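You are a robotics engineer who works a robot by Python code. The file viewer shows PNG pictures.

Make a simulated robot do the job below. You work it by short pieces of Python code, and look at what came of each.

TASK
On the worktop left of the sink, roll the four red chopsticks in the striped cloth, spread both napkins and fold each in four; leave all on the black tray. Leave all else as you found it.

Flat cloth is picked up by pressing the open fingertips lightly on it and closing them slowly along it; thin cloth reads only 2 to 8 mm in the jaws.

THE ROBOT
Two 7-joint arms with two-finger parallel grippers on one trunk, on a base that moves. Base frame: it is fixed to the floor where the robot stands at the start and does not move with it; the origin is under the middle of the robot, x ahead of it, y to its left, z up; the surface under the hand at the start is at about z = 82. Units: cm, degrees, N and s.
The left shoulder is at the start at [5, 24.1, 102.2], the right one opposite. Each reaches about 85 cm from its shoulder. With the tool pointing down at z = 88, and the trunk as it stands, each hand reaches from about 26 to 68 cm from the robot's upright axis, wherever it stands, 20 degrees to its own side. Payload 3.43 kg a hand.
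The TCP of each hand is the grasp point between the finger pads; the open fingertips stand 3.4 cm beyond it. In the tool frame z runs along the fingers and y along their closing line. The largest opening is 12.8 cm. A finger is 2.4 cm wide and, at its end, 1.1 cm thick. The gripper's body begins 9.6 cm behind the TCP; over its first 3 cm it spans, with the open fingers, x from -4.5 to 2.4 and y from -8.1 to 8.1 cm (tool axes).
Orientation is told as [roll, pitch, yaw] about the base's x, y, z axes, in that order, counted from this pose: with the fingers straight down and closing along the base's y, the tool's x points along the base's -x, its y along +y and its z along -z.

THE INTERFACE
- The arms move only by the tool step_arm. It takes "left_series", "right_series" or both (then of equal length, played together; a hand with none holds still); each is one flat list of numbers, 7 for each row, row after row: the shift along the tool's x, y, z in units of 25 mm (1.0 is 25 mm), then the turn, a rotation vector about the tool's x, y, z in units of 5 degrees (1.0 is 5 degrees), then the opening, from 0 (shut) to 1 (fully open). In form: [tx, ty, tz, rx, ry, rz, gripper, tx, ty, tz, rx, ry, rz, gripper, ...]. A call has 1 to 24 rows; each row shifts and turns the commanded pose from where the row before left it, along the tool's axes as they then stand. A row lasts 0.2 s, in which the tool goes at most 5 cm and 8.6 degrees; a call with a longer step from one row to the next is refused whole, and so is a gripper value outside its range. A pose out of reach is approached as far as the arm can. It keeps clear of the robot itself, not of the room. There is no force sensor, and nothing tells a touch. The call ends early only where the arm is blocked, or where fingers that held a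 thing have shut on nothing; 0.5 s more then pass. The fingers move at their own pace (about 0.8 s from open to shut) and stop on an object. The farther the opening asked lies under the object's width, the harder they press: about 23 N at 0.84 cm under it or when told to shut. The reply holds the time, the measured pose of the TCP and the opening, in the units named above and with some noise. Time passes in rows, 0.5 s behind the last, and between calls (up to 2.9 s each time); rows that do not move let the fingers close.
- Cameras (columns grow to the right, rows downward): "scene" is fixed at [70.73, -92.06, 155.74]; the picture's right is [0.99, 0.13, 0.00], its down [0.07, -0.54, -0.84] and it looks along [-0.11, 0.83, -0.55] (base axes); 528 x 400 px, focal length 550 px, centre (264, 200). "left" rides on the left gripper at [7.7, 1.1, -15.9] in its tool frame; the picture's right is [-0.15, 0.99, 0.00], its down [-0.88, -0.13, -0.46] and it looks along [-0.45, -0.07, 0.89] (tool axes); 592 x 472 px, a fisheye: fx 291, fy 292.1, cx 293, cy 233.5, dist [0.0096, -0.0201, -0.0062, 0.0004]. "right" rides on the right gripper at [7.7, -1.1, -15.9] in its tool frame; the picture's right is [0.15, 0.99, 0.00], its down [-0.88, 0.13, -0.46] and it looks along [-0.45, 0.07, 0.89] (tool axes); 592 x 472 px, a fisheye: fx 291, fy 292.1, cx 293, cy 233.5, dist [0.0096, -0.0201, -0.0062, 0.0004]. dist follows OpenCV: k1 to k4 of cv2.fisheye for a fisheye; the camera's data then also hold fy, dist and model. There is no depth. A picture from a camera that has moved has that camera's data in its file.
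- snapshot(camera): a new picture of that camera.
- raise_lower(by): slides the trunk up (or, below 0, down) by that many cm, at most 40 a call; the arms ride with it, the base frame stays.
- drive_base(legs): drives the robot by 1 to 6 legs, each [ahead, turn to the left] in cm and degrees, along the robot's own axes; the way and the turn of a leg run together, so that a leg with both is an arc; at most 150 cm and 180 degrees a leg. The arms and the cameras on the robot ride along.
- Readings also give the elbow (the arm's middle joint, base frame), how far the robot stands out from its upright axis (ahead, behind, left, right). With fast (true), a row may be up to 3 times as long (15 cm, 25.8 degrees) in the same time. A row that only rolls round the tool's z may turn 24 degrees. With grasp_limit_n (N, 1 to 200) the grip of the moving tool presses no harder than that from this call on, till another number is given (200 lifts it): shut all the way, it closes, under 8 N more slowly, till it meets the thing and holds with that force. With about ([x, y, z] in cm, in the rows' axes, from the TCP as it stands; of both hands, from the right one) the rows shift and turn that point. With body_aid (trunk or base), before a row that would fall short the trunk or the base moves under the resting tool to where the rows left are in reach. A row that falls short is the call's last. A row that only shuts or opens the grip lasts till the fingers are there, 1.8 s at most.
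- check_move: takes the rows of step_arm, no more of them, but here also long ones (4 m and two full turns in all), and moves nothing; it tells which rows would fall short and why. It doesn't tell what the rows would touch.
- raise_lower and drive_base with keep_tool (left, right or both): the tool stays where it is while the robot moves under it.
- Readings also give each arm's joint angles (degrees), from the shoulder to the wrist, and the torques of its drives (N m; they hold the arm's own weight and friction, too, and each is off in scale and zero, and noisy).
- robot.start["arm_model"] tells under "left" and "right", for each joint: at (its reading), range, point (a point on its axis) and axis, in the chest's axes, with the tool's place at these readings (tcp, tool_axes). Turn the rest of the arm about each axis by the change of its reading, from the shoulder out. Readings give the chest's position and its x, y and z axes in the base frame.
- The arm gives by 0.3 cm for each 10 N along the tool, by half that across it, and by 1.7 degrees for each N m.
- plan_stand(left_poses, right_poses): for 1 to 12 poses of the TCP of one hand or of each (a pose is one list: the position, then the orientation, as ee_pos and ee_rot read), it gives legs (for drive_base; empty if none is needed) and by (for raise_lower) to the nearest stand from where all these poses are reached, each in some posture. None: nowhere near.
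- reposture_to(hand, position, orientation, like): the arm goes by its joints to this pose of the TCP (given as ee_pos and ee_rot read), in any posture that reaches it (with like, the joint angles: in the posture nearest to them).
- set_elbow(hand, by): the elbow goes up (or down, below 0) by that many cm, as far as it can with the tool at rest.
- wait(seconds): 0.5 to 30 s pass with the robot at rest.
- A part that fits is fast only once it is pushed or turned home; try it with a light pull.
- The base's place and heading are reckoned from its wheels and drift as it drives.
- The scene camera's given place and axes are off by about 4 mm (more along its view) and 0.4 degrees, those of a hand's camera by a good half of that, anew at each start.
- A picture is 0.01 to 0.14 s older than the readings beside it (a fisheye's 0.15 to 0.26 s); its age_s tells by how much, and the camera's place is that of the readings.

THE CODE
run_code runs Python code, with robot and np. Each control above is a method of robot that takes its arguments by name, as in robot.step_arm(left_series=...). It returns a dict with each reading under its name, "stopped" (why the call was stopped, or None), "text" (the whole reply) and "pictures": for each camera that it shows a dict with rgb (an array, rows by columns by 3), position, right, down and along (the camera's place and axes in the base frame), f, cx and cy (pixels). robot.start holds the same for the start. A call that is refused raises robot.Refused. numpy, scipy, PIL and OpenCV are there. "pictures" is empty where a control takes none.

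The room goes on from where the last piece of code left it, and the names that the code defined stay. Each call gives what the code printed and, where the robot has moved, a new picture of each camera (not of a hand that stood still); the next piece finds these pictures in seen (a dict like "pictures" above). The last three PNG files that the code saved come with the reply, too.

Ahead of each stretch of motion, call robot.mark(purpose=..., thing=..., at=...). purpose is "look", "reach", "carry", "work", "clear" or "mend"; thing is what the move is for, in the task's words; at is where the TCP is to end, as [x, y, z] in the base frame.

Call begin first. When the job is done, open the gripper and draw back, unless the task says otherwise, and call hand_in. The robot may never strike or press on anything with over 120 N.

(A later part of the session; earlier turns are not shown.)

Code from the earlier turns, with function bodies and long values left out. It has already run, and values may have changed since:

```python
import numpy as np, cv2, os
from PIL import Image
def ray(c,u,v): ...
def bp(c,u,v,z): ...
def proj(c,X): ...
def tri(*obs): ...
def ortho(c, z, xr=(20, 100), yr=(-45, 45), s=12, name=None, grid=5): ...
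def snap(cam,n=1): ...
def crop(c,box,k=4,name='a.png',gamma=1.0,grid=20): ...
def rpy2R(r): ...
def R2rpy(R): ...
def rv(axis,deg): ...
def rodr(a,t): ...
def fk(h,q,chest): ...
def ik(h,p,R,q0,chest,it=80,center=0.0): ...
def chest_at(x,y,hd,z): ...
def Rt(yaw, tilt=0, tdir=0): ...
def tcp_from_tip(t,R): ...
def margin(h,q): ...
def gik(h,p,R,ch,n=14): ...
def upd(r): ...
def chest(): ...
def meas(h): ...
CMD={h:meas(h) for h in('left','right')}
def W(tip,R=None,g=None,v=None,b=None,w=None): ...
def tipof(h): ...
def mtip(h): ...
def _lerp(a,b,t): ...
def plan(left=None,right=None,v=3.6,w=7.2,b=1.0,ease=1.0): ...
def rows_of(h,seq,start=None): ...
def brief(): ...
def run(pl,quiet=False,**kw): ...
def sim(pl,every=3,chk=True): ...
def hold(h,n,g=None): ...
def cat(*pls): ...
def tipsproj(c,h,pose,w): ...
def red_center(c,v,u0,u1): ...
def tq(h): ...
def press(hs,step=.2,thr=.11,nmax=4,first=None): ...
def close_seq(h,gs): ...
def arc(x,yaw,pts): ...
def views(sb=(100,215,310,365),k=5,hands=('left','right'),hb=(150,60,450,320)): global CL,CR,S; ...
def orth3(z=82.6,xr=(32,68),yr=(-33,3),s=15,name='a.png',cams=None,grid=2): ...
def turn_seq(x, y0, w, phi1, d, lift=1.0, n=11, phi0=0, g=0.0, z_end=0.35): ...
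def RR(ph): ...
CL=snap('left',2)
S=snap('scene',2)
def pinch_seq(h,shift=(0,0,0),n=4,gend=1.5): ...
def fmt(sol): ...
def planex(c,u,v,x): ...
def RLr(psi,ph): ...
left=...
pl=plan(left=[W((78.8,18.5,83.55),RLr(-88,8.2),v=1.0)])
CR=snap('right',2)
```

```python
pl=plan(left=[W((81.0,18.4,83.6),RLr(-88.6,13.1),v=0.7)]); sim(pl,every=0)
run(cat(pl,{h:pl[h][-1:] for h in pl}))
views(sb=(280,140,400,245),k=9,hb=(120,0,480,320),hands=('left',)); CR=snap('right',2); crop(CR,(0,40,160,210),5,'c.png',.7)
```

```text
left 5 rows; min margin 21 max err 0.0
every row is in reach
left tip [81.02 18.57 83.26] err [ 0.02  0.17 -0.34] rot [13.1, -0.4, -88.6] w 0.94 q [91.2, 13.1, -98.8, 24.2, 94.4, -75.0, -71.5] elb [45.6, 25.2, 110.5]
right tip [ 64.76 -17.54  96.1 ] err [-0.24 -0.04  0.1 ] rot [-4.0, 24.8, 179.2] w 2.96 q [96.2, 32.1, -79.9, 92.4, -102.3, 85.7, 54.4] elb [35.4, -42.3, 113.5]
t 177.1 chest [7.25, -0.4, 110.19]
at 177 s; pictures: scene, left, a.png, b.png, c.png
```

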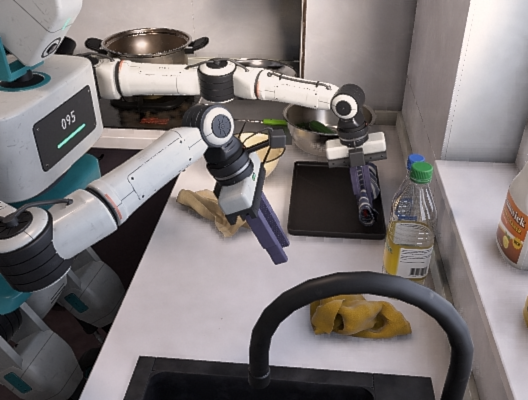

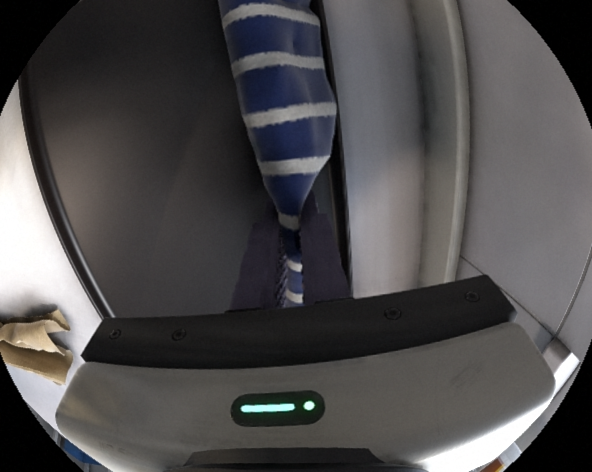

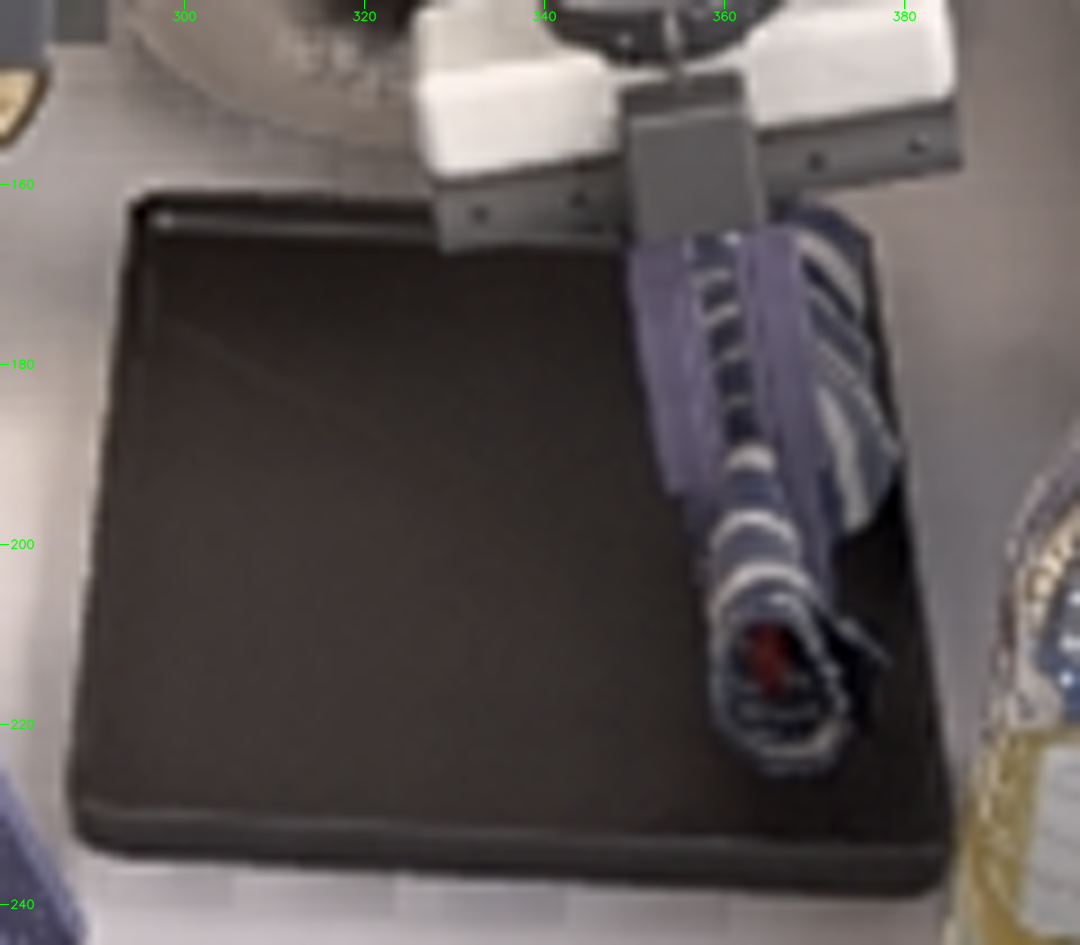

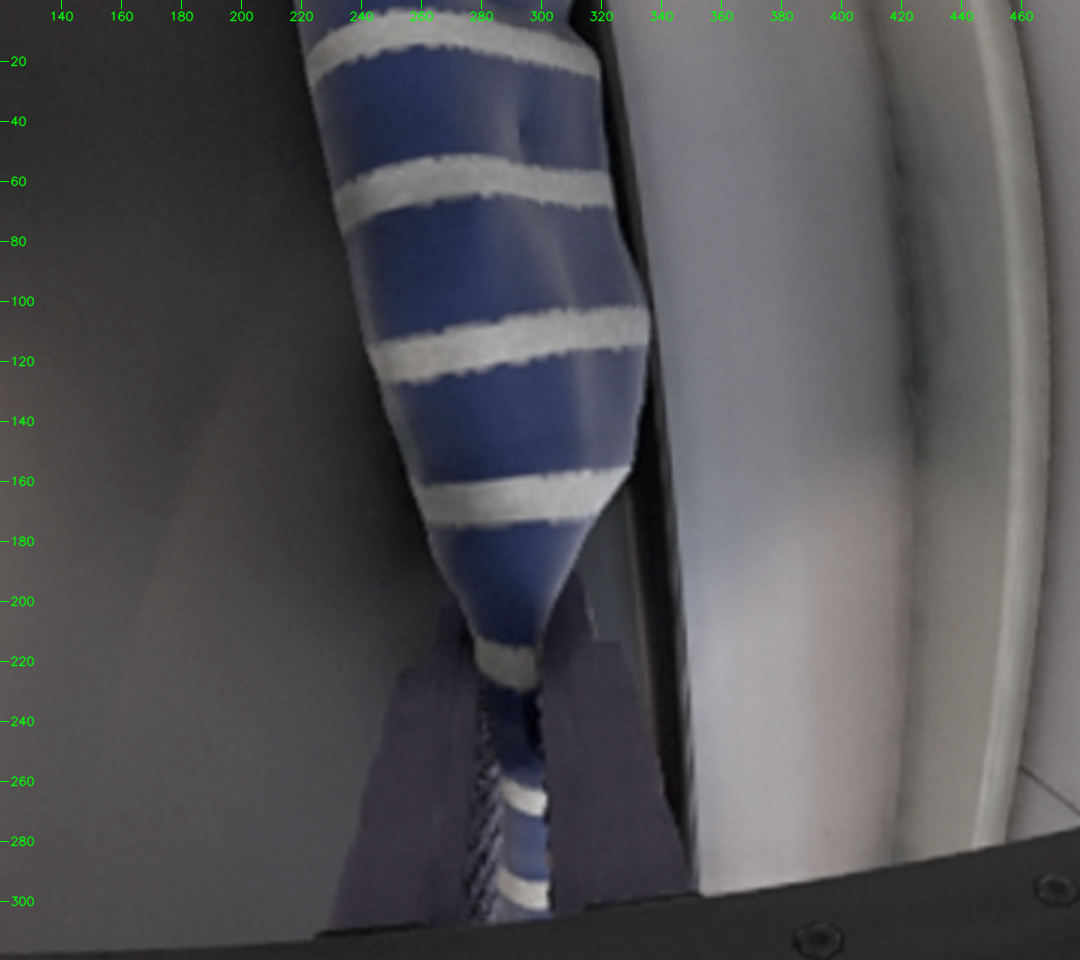

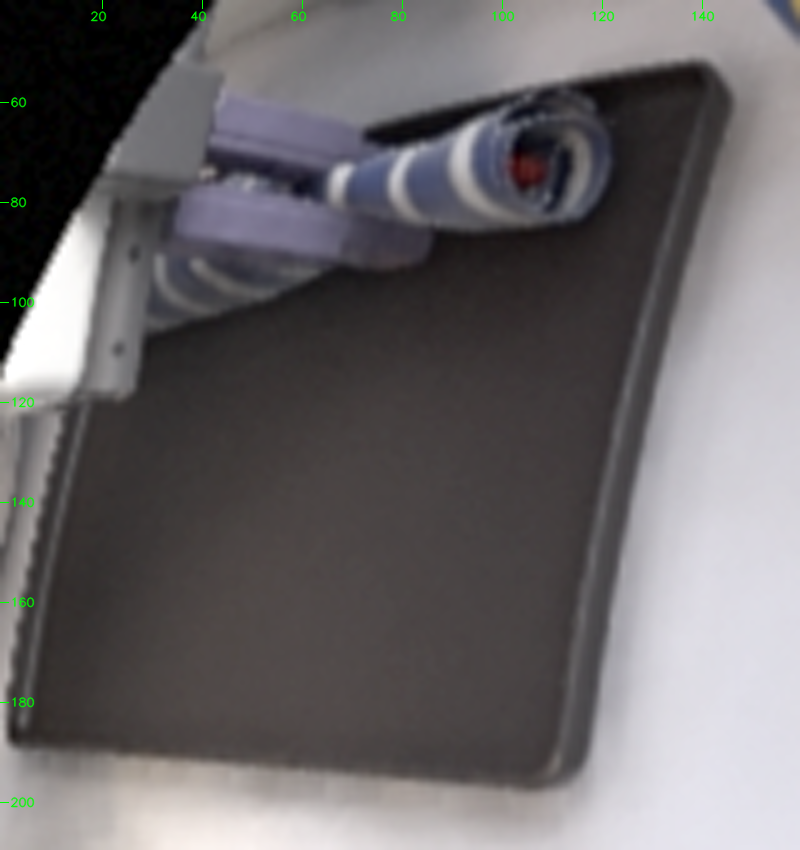

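```python
robot.mark(purpose='clear',thing='rolled striped cloth',at=[74,14,97])
t=tipof('left');Rl=CMD['left'][1];ax=Rl[:,2]
seq=[(t,Rl,1.6),(t+[-.15,0,0],Rl,2.3),(t+[-.35,0,.05],Rl,3.0),(t+[-.5,0,.2],Rl,3.7),(t+[-.55,0,.35],Rl,4.2)]
run({'left':seq},quiet=True)
pl=plan(left=[W(tipof('left')-5.5*ax,v=1.8),W((74,15,94),Rt(-88,10,2))]); run(cat(pl,{h:pl[h][-1:] for h in pl}))
views(sb=(280,140,400,245),k=9,hb=(160,0,480,320),hands=('left',)); CR=snap('right',2); crop(CR,(0,40,160,210),5,'c.png',.7)
```

```text
left tip [74.01 15.29 93.75] err [ 0.01  0.29 -0.25] rot [10.3, -0.5, -88.0] w 4.25 q [106.5, 23.6, -103.6, 54.4, 100.4, -84.9, -52.8] elb [43.6, 30.9, 118.0]
right tip [ 64.75 -17.57  96.08] err [-0.25 -0.07  0.08] rot [-4.0, 24.8, 179.2] w 2.96 q [97.0, 32.2, -80.8, 92.3, -101.6, 85.2, 54.5] elb [35.31, -42.3, 113.8]
t 185.4 chest [7.24, -0.43, 110.12]
at 186 s; pictures: scene, left, a.png, b.png, c.png
```

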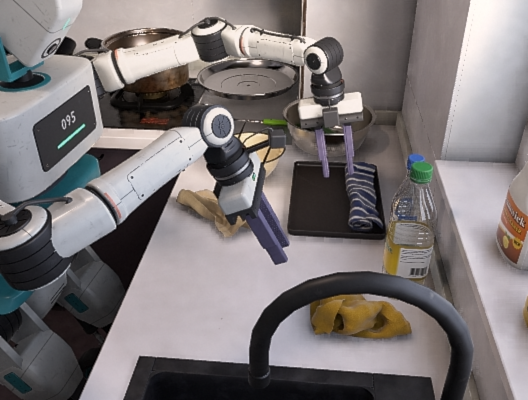

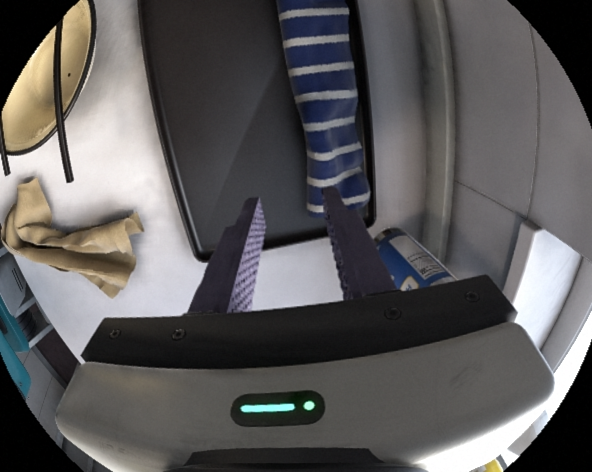

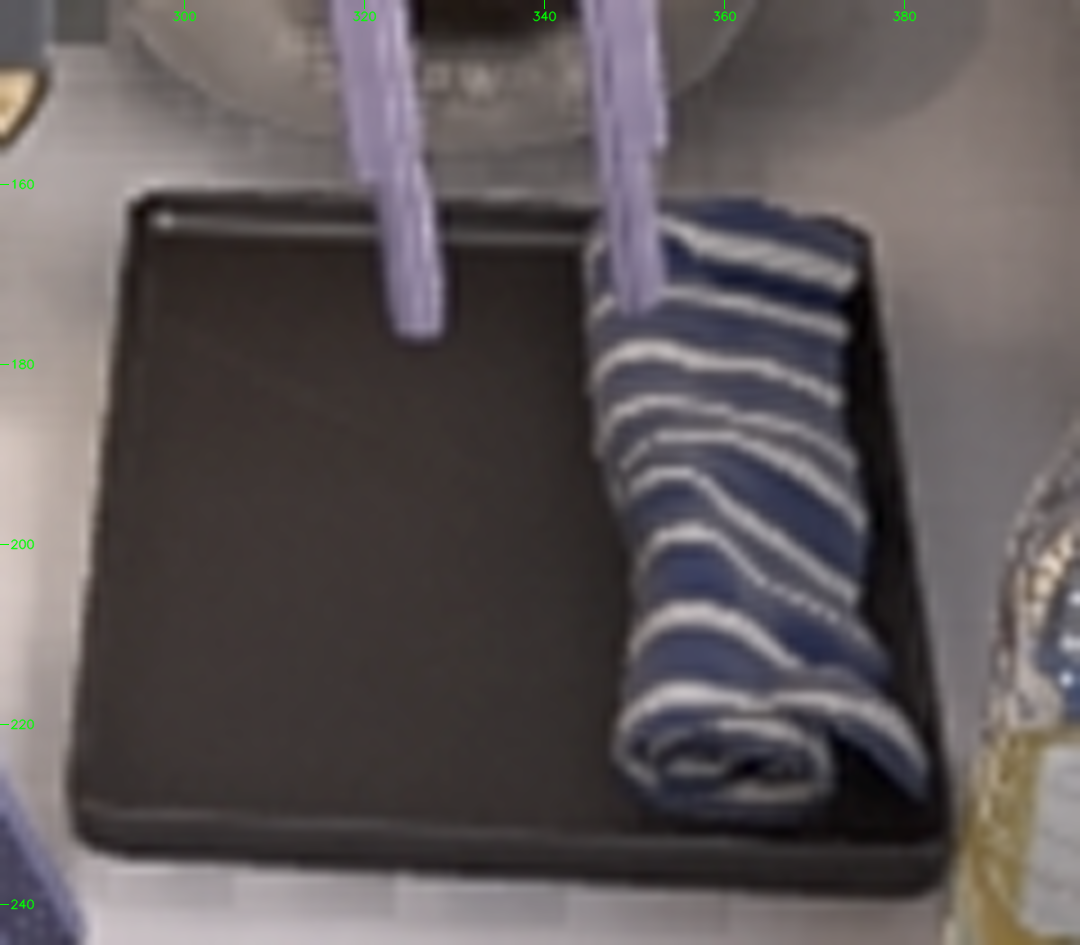

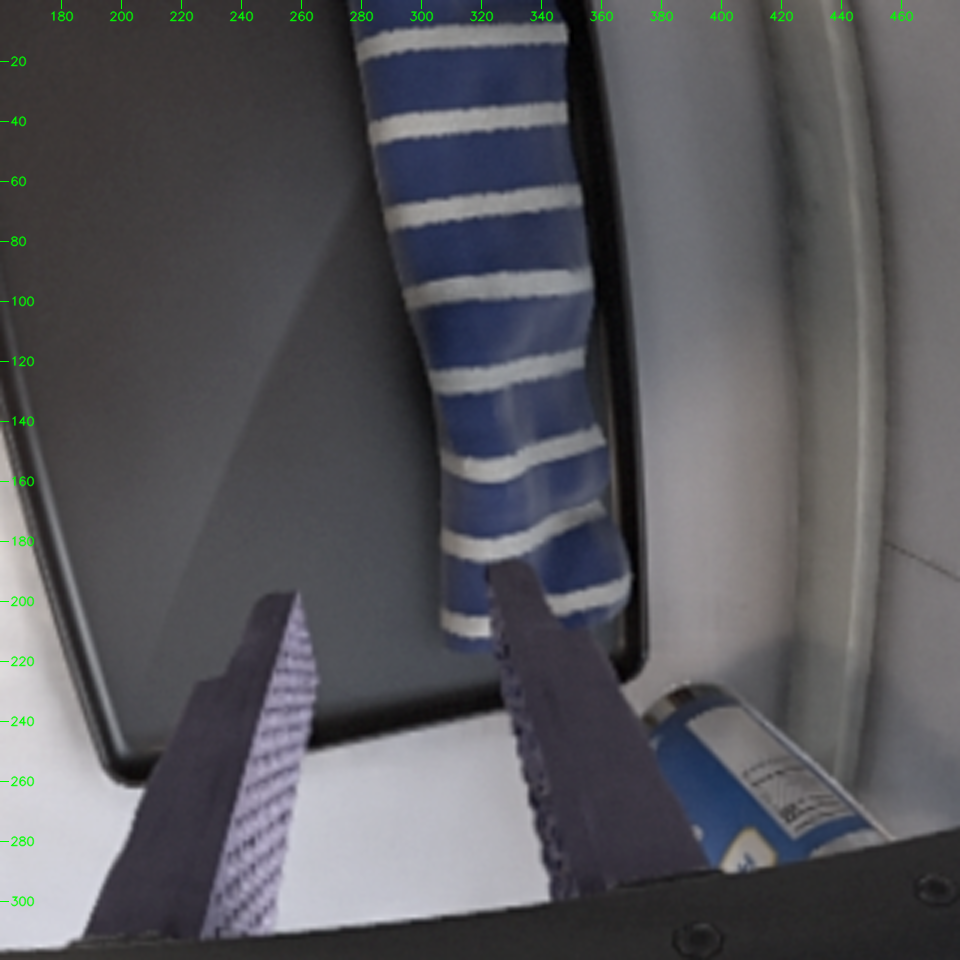

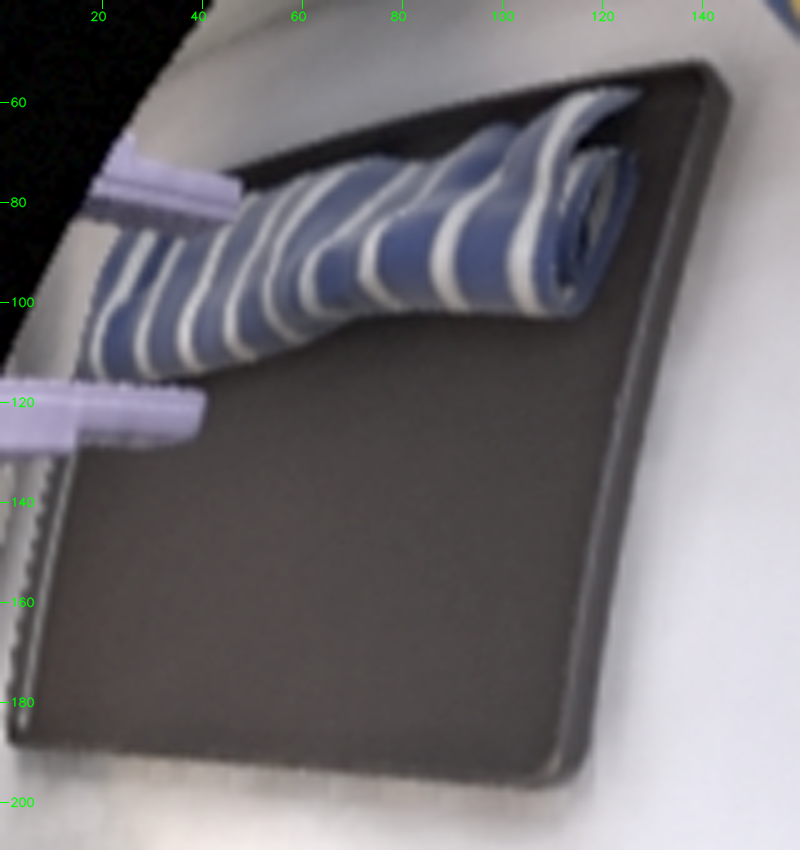

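```python
CL=snap('left',3);CR=snap('right',4);S=snap('scene',4)
Image.fromarray(np.hstack([ortho(c,84,xr=(60,88),yr=(3,42),s=20,grid=2) for c in (CL,S)])).save('a.png')
crop(CR,(250,30,370,180),7,'b.png',.8,grid=10)
crop(S,(300,285,420,345),9,'c.png',.8,grid=10)
```

```text
at 186 s; pictures: a.png, b.png, c.png
```

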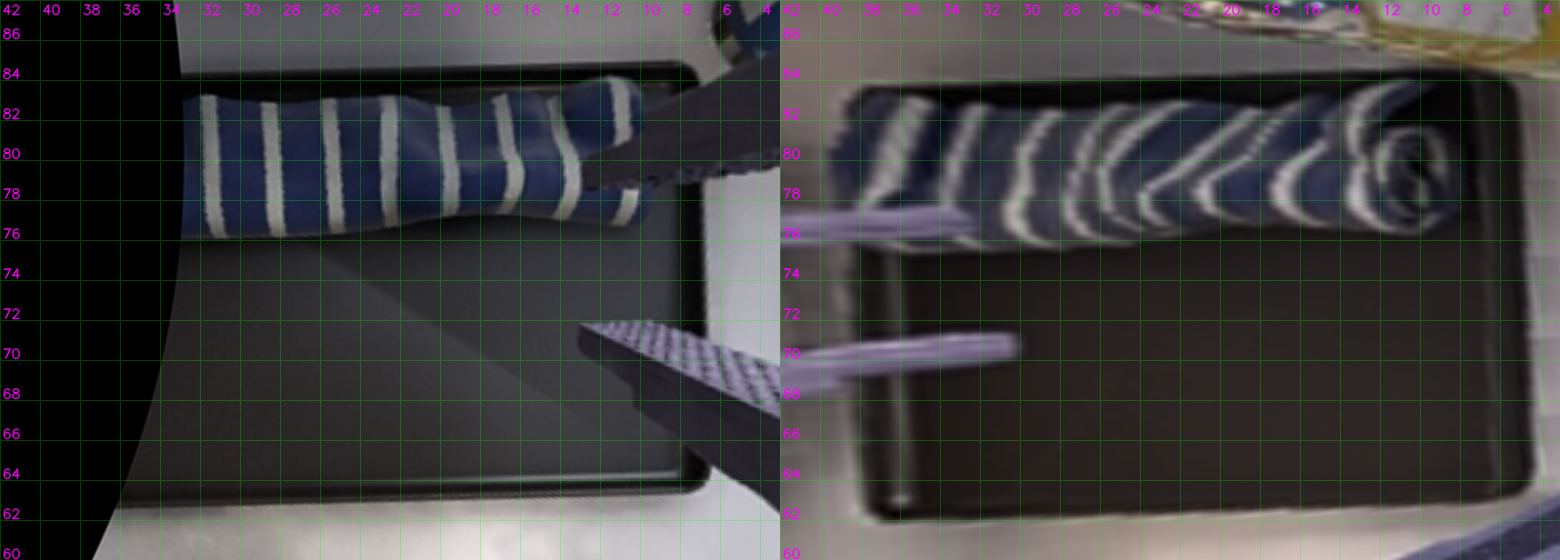

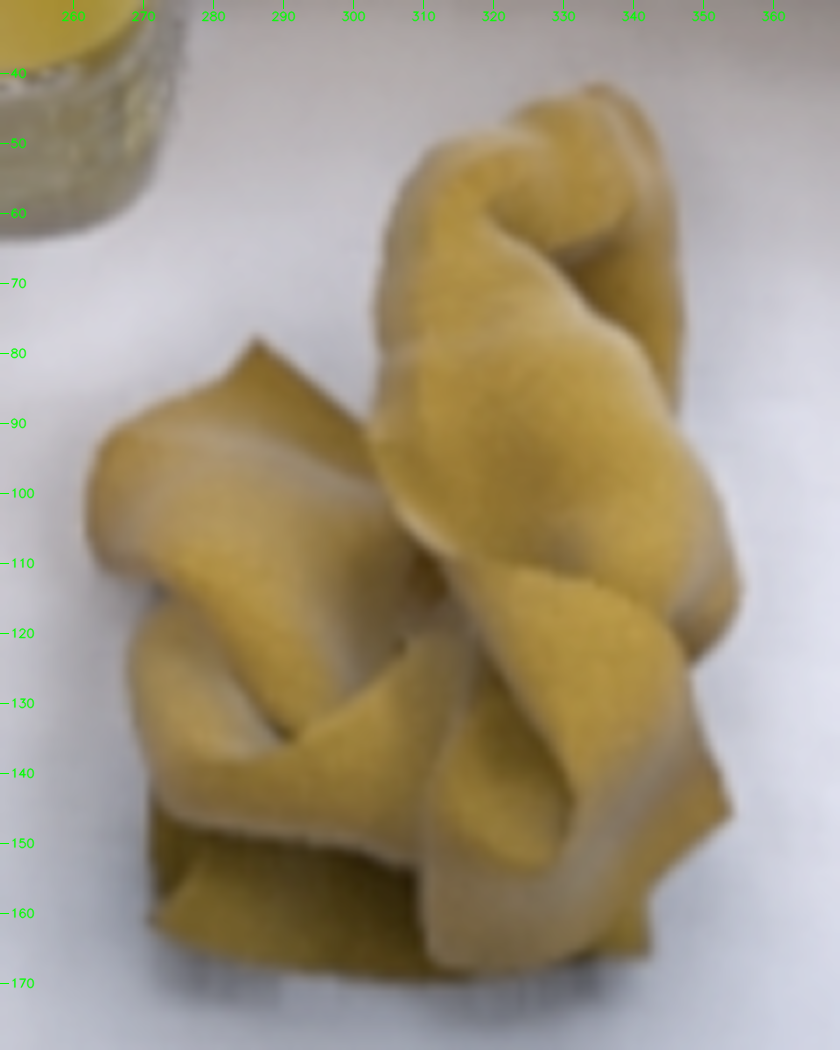

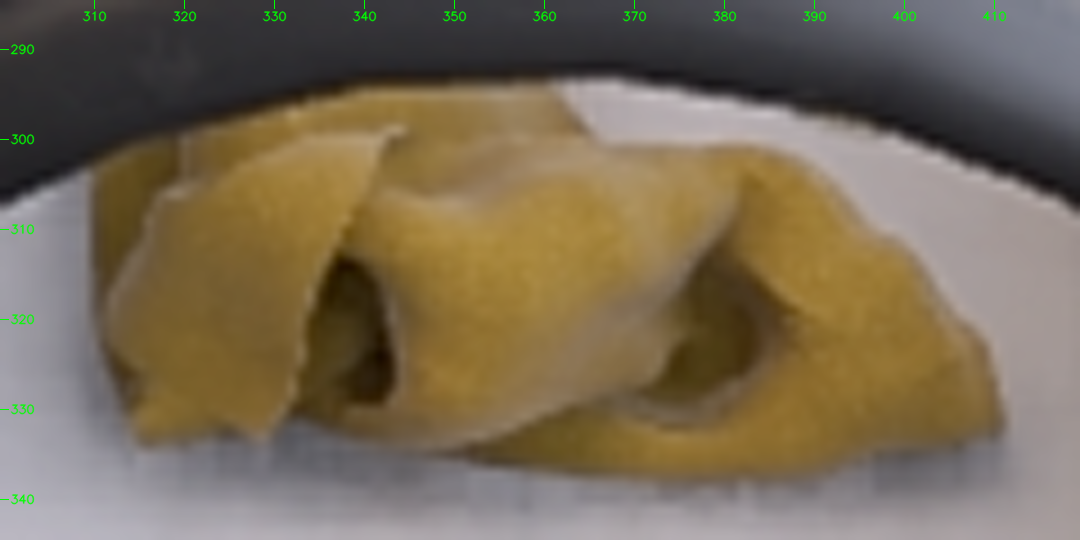

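```python
robot.mark(purpose='work',thing='rolled striped cloth',at=[79.6,22.8,87.6])
pl=plan(left=[W((79.8,22.6,88.5),Rt(2,12.5,2),12.8,w=8.4),W((80.2,22.6,84.6),Rt(2,12,2),v=1.2)]); sim(pl,every=5)
run(pl); print(tq('left'))
press(['left'],first=.35,step=.25,thr=.09,nmax=4)
S=snap('scene',3);crop(S,(280,140,400,245),9,'a.png',.8); CR=snap('right',2); crop(CR,(0,40,160,210),5,'c.png',.7)
```

```text
left 4 [76.4 18.2 91.7] [100.  24. -94.  47.  91. -86. -21.] 0.0 elb [ 44.  31. 115.] wr [ 71.  18. 118.]
left 9 [79.1 21.7 89.1] [ 95.  22. -88.  37.  85. -84.  12.] 0.0 elb [ 45.  30. 113.] wr [ 73.  22. 116.]
left 14 [80.2 22.6 84.6] [ 89.  19. -83.  29.  80. -81.  18.] 0.0 elb [ 45.  28. 110.] wr [ 75.  22. 111.]
left 15 rows; min margin 27 max err 0.0
every row is in reach
left tip [80.24 22.8  84.24] err [ 0.04  0.2  -0.36] rot [-0.6, -12.0, 1.9] w 12.8 q [93.7, 19.4, -102.9, 29.2, 98.9, -75.7, 17.0] elb [45.1, 28.6, 111.6]
right tip [ 64.76 -17.56  96.09] err [-0.24 -0.06  0.09] rot [-4.0, 24.8, 179.2] w 2.96 q [97.0, 32.2, -80.8, 92.4, -101.6, 85.2, 54.5] elb [35.31, -42.3, 113.8]
t 189.0 chest [7.25, -0.42, 110.12]
[18.24  0.34  3.9  -0.88 -0.15  0.26  0.1 ]
left cmd 84.25 meas 84.02 give 0.12 dtq [-0.99  0.63 -0.04  0.18]
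at 190 s; pictures: scene, left, a.png, c.png
```

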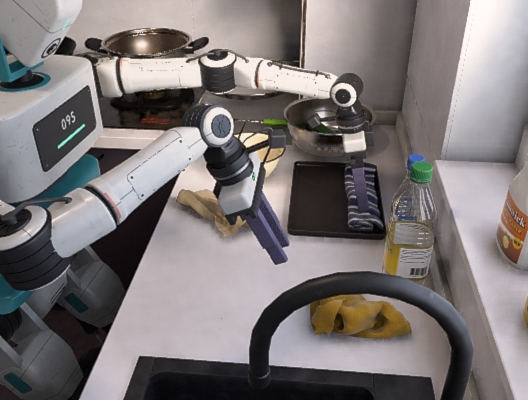

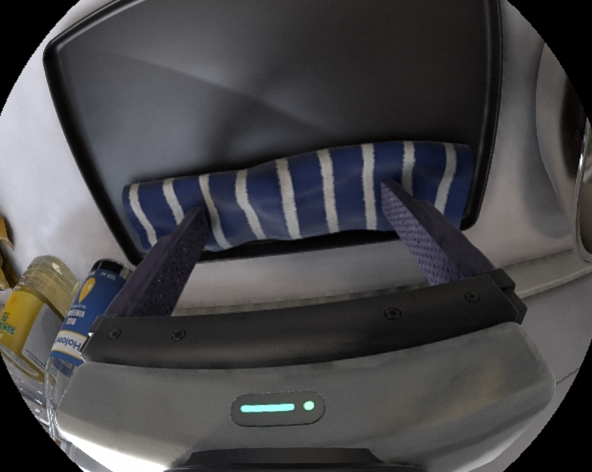

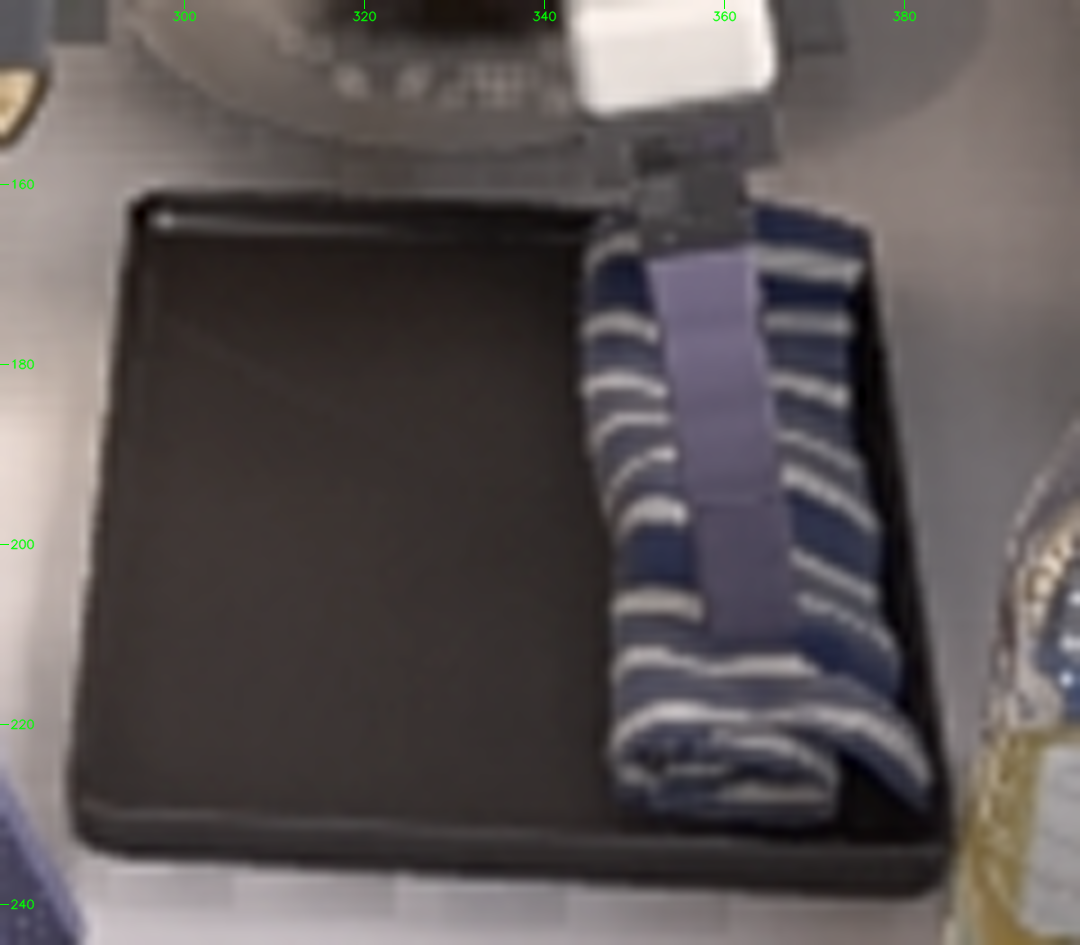

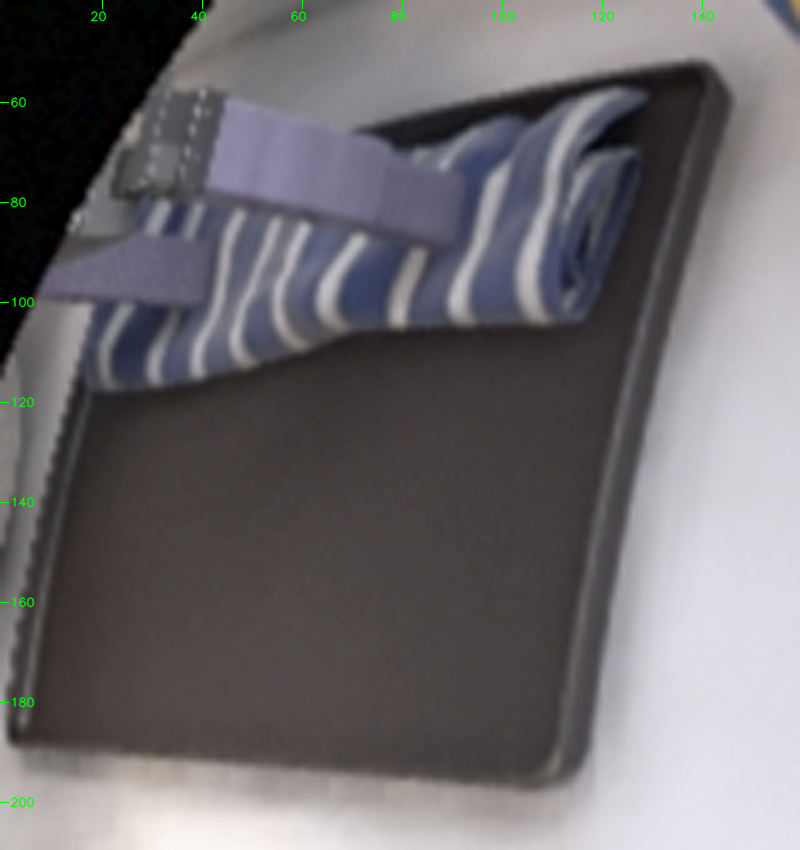

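```python
robot.mark(purpose='work',thing='rolled striped cloth',at=[71,22.4,87.2])
pl=plan(left=[W((74.6,22.45,83.95),Rt(2,0,2),v=1.0,w=3)])
run(cat(pl,{h:pl[h][-1:] for h in pl})); print(tq('left'))
S=snap('scene',3);crop(S,(280,140,400,245),9,'a.png',.8); CR=snap('right',2); crop(CR,(0,40,160,210),5,'c.png',.7)
```

```text
left tip [74.58 22.69 83.67] err [-0.02  0.24 -0.28] rot [-0.5, -0.2, 1.9] w 12.8 q [94.8, 19.9, -106.3, 30.6, 105.3, -86.2, 17.0] elb [45.0, 28.9, 112.0]
right tip [ 64.76 -17.54  96.1 ] err [-0.24 -0.04  0.1 ] rot [-4.0, 24.8, 179.2] w 2.96 q [97.1, 32.2, -80.8, 92.3, -101.5, 85.2, 54.4] elb [35.3, -42.3, 113.7]
t 191.9 chest [7.24, -0.4, 110.04]
[17.72 -0.13  4.18 -1.54  0.   -0.1   0.08]
at 192 s; pictures: scene, left, a.png, c.png
```

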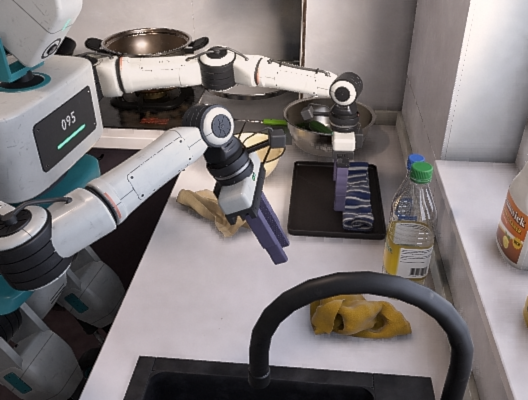

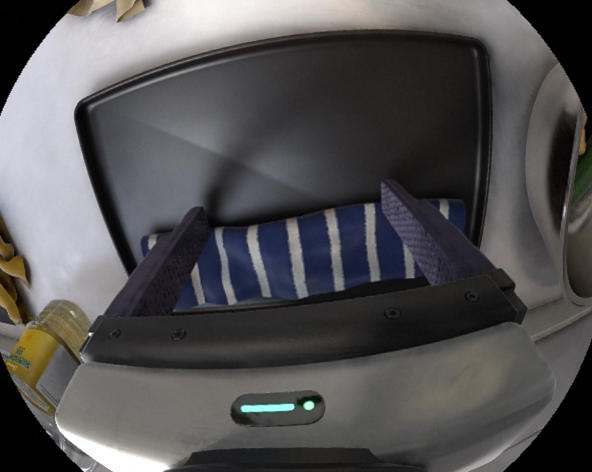

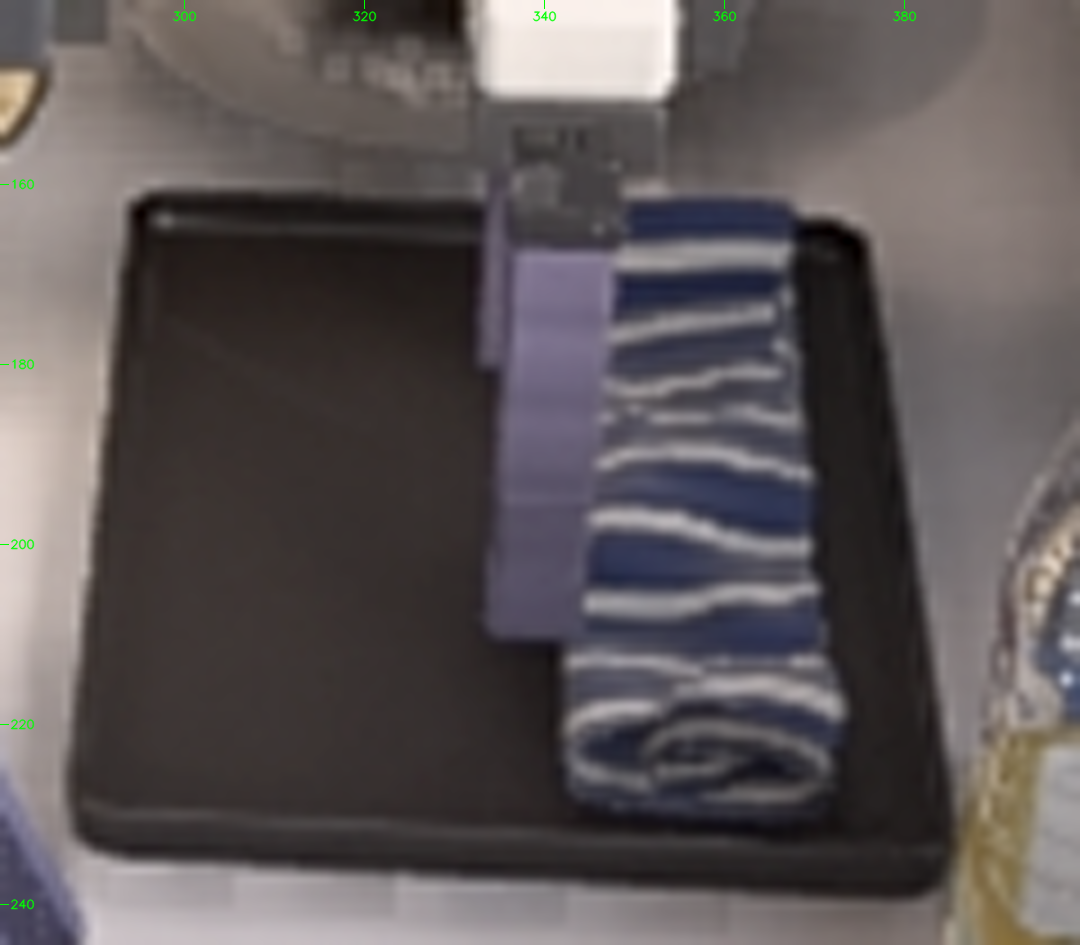

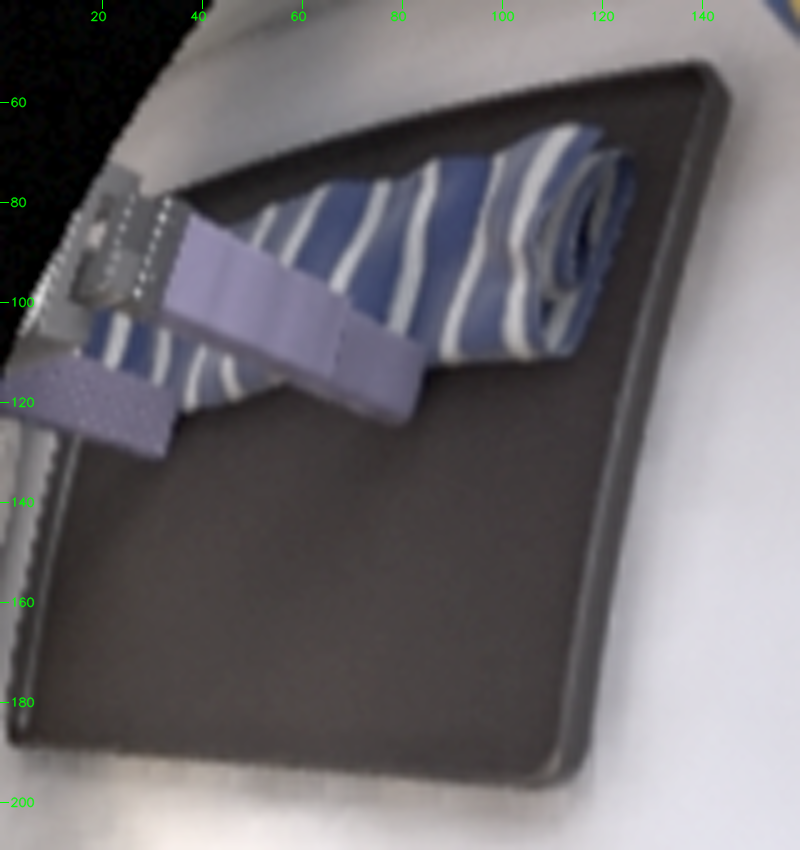

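```python
robot.mark(purpose='mend',thing='rolled striped cloth',at=[77.9,21.8,86.7])
pl=plan(left=[W((74.4,22.4,87.5),v=1.8),W((78,21.7,88.3),RLr(-88,7),8.2,w=8.4),W((78.3,21.6,83.6),RLr(-88,7),v=1.5)]); sim(pl,every=0)
run(pl,quiet=True)
t=tipof('left');Rl=CMD['left'][1]
gs=(7.2,6.2,5.2,4.3,3.5,2.8,0.0)
run({'left':[(t+[0,0,-(8.2-max(g,2.0))/2*np.sin(np.radians(7))],Rl,g) for g in gs]},grasp_limit_n=12)
def trayviews():
    global S,CR
    S=snap('scene',3);crop(S,(280,140,400,245),9,'a.png',.8); CR=snap('right',2); crop(CR,(0,40,160,210),5,'c.png',.7)
trayviews()
```

```text
left 17 rows; min margin 22 max err 0.0
every row is in reach
left tip [78.22 21.8  82.95] err [-0.08  0.2  -0.27] rot [6.8, -0.4, -88.2] w 1.58 q [91.7, 16.4, -99.7, 24.6, 97.5, -81.0, -74.5] elb [45.4, 27.0, 110.7]
right tip [ 64.76 -17.56  96.11] err [-0.24 -0.06  0.11] rot [-4.0, 24.8, 179.2] w 2.96 q [97.0, 32.2, -80.8, 92.4, -101.6, 85.2, 54.5] elb [35.3, -42.3, 113.8]
t 200.0 chest [7.24, -0.41, 110.13]
at 202 s; pictures: scene, left, a.png, c.png
```

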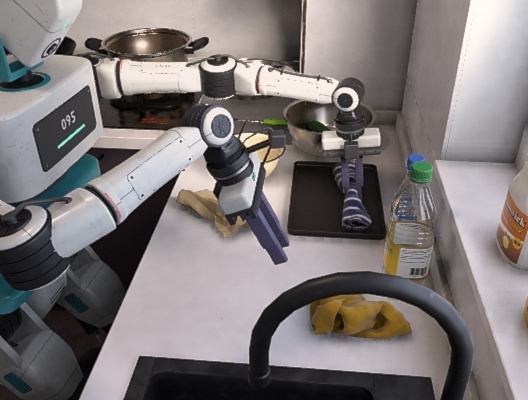

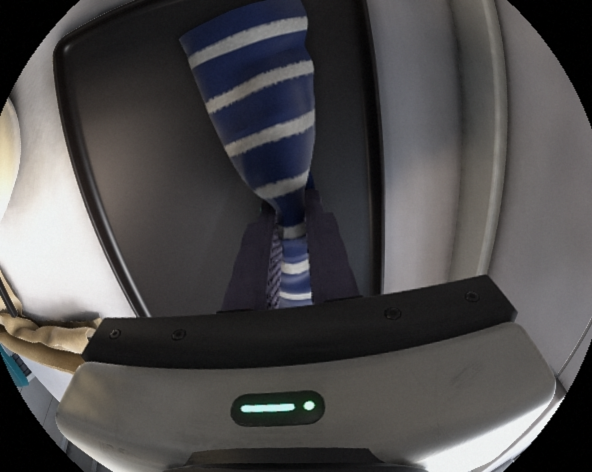

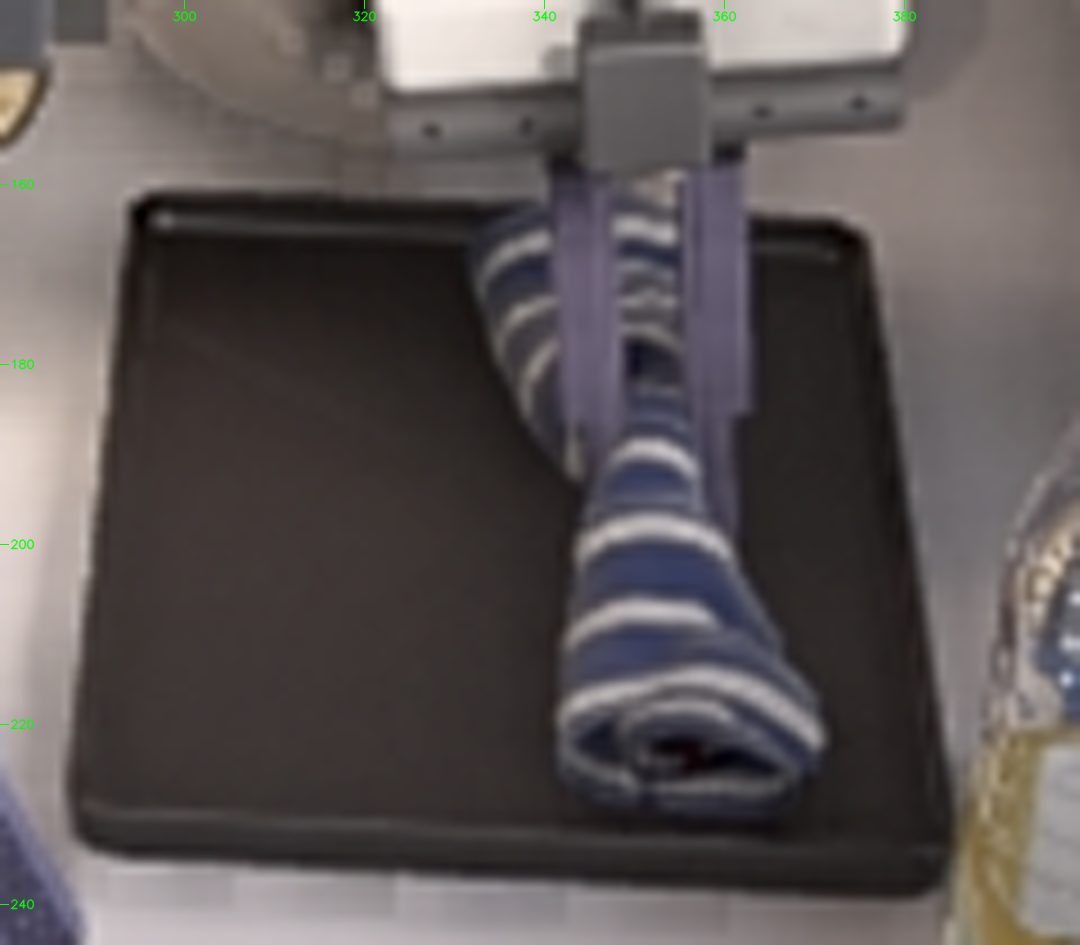

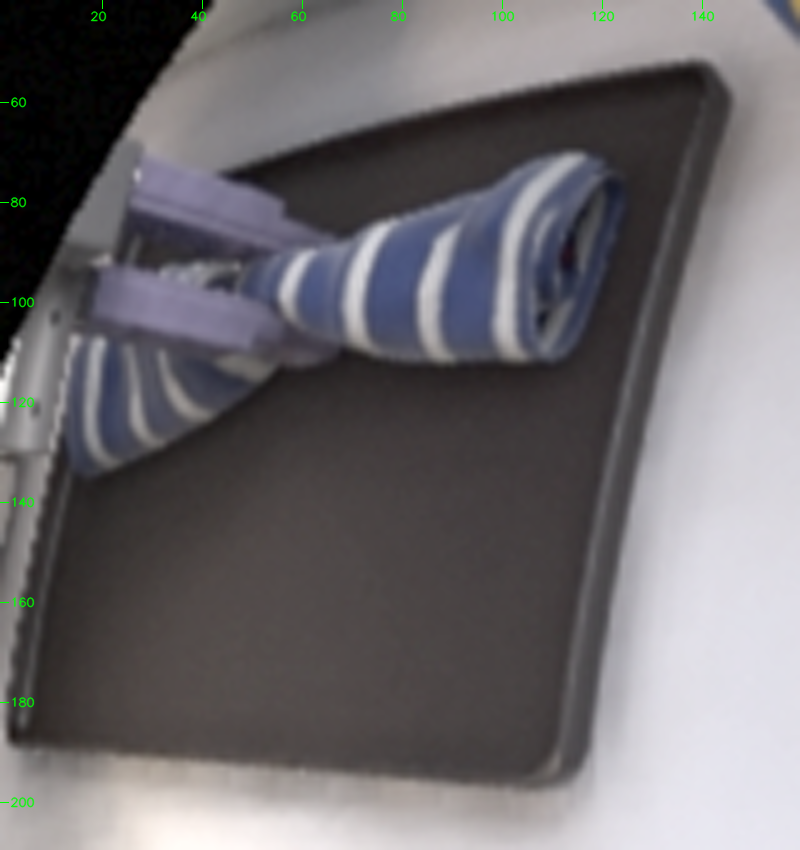

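```python
robot.mark(purpose='work',thing='rolled striped cloth',at=[79.5,21.6,86.6])
pl=plan(left=[W((78.6,21.6,85.6),RLr(-88,18),v=1.2,w=5),W((80.5,21.6,86),RLr(-88,45),v=1.2,w=5),W((82.2,21.6,84.6),RLr(-88,52),v=1.0,w=5)]); sim(pl,every=4)
run(cat(pl,{h:pl[h][-1:] for h in pl})); trayviews()
```

```text
left 3 [79.  21.6 85.7] [ 92.  36. -93.  66.  77. -70. -50.] 0.0 elb [ 42.  37. 111.] wr [ 68.  21. 110.]
left 7 [80.5 21.6 85.9] [ 84.  45. -90.  85.  49. -59. -30.] 0.0 elb [ 40.  41. 108.] wr [ 62.  21. 105.]
left 10 [82.2 21.6 84.6] [ 76.  45. -86.  86.  34. -55. -23.] 0.0 elb [ 39.  41. 105.] wr [ 61.  21. 101.]
left 11 rows; min margin 33 max err 0.0
every row is in reach
left tip [82.14 21.81 84.32] err [-0.06  0.21 -0.28] rot [52.1, -0.5, -88.2] w 0.94 q [95.0, 43.2, -114.4, 86.4, 38.7, -45.0, -7.7] elb [40.2, 40.5, 111.3]
right tip [ 64.76 -17.57  96.09] err [-0.24 -0.07  0.09] rot [-4.0, 24.8, 179.2] w 2.96 q [97.0, 32.2, -80.8, 92.3, -101.6, 85.2, 54.5] elb [35.3, -42.3, 113.8]
t 205.7 chest [7.25, -0.43, 110.09]
at 206 s; pictures: scene, left, a.png, c.png
```

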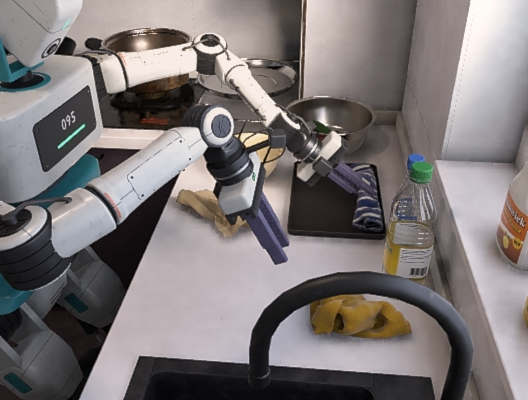

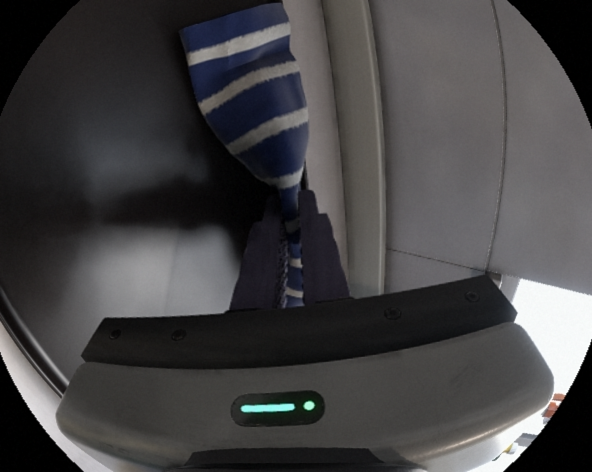

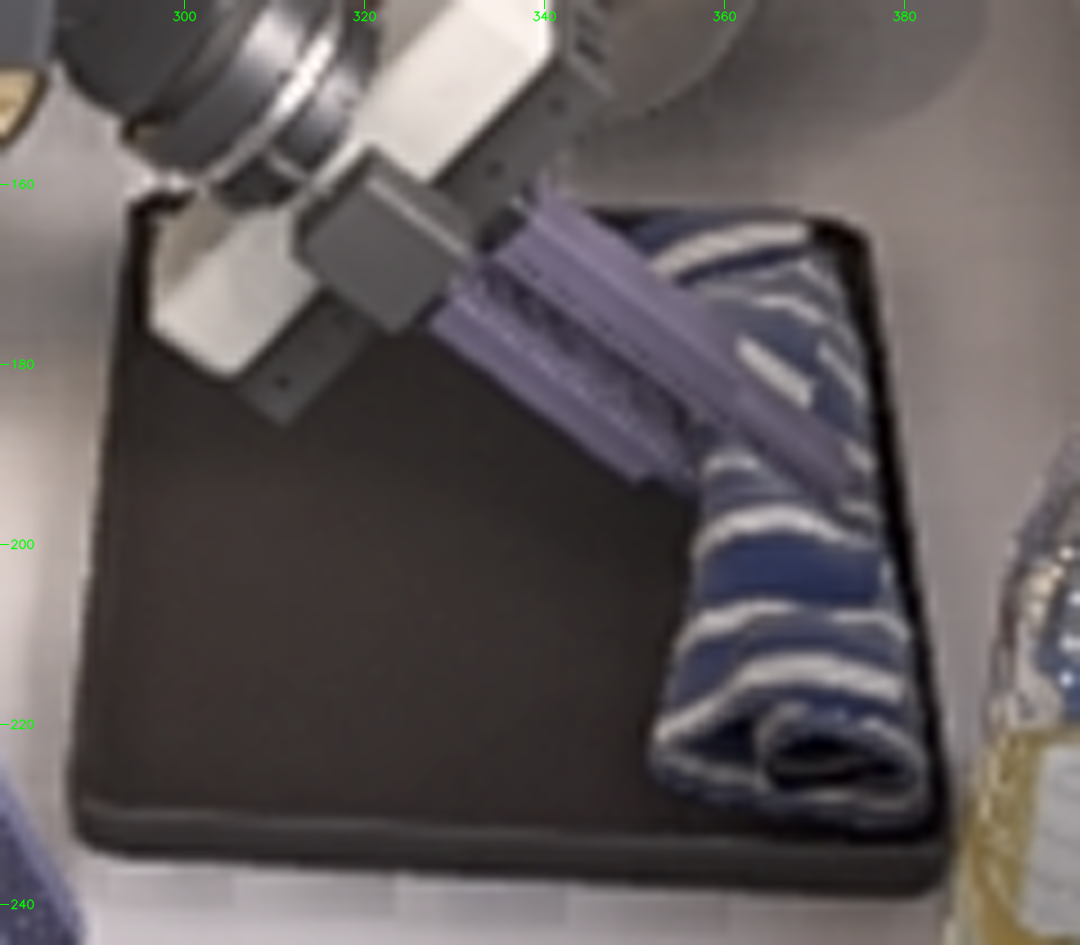

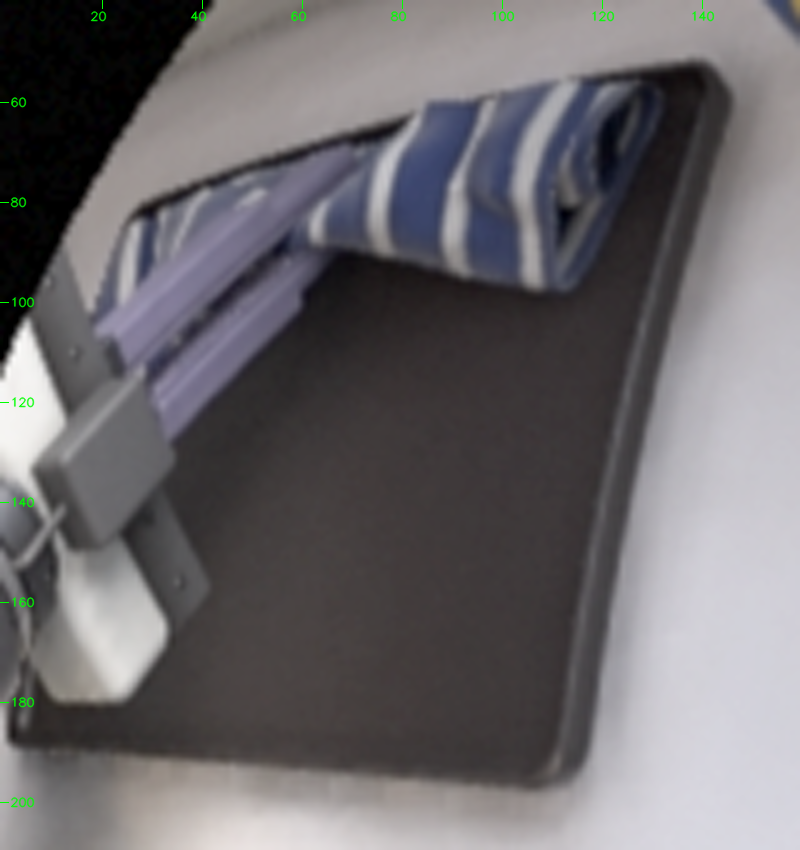

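```python
pl=plan(left=[W((81.8,21.6,84.3),RLr(-88,32),v=1.2,w=5),W((81.6,21.6,83.45),RLr(-88,14.3),v=1.0,w=5)]); sim(pl,every=0)
run(cat(pl,{h:pl[h][-1:] for h in pl})); trayviews()
```

```text
left 9 rows; min margin 23 max err 0.0
every row is in reach
left tip [81.69 21.72 83.7 ] err [0.09 0.12 0.25] rot [14.5, -0.8, -88.1] w 0.95 q [92.6, 16.1, -104.1, 24.5, 100.2, -72.6, -74.2] elb [45.4, 26.9, 111.0]
right tip [ 64.69 -17.58  96.13] err [-0.31 -0.08  0.13] rot [-4.0, 24.9, 179.2] w 2.96 q [97.0, 32.2, -80.9, 92.4, -101.7, 85.2, 54.5] elb [35.3, -42.3, 113.8]
t 207.9 chest [7.17, -0.45, 110.15]
at 208 s; pictures: scene, left, a.png, c.png
```

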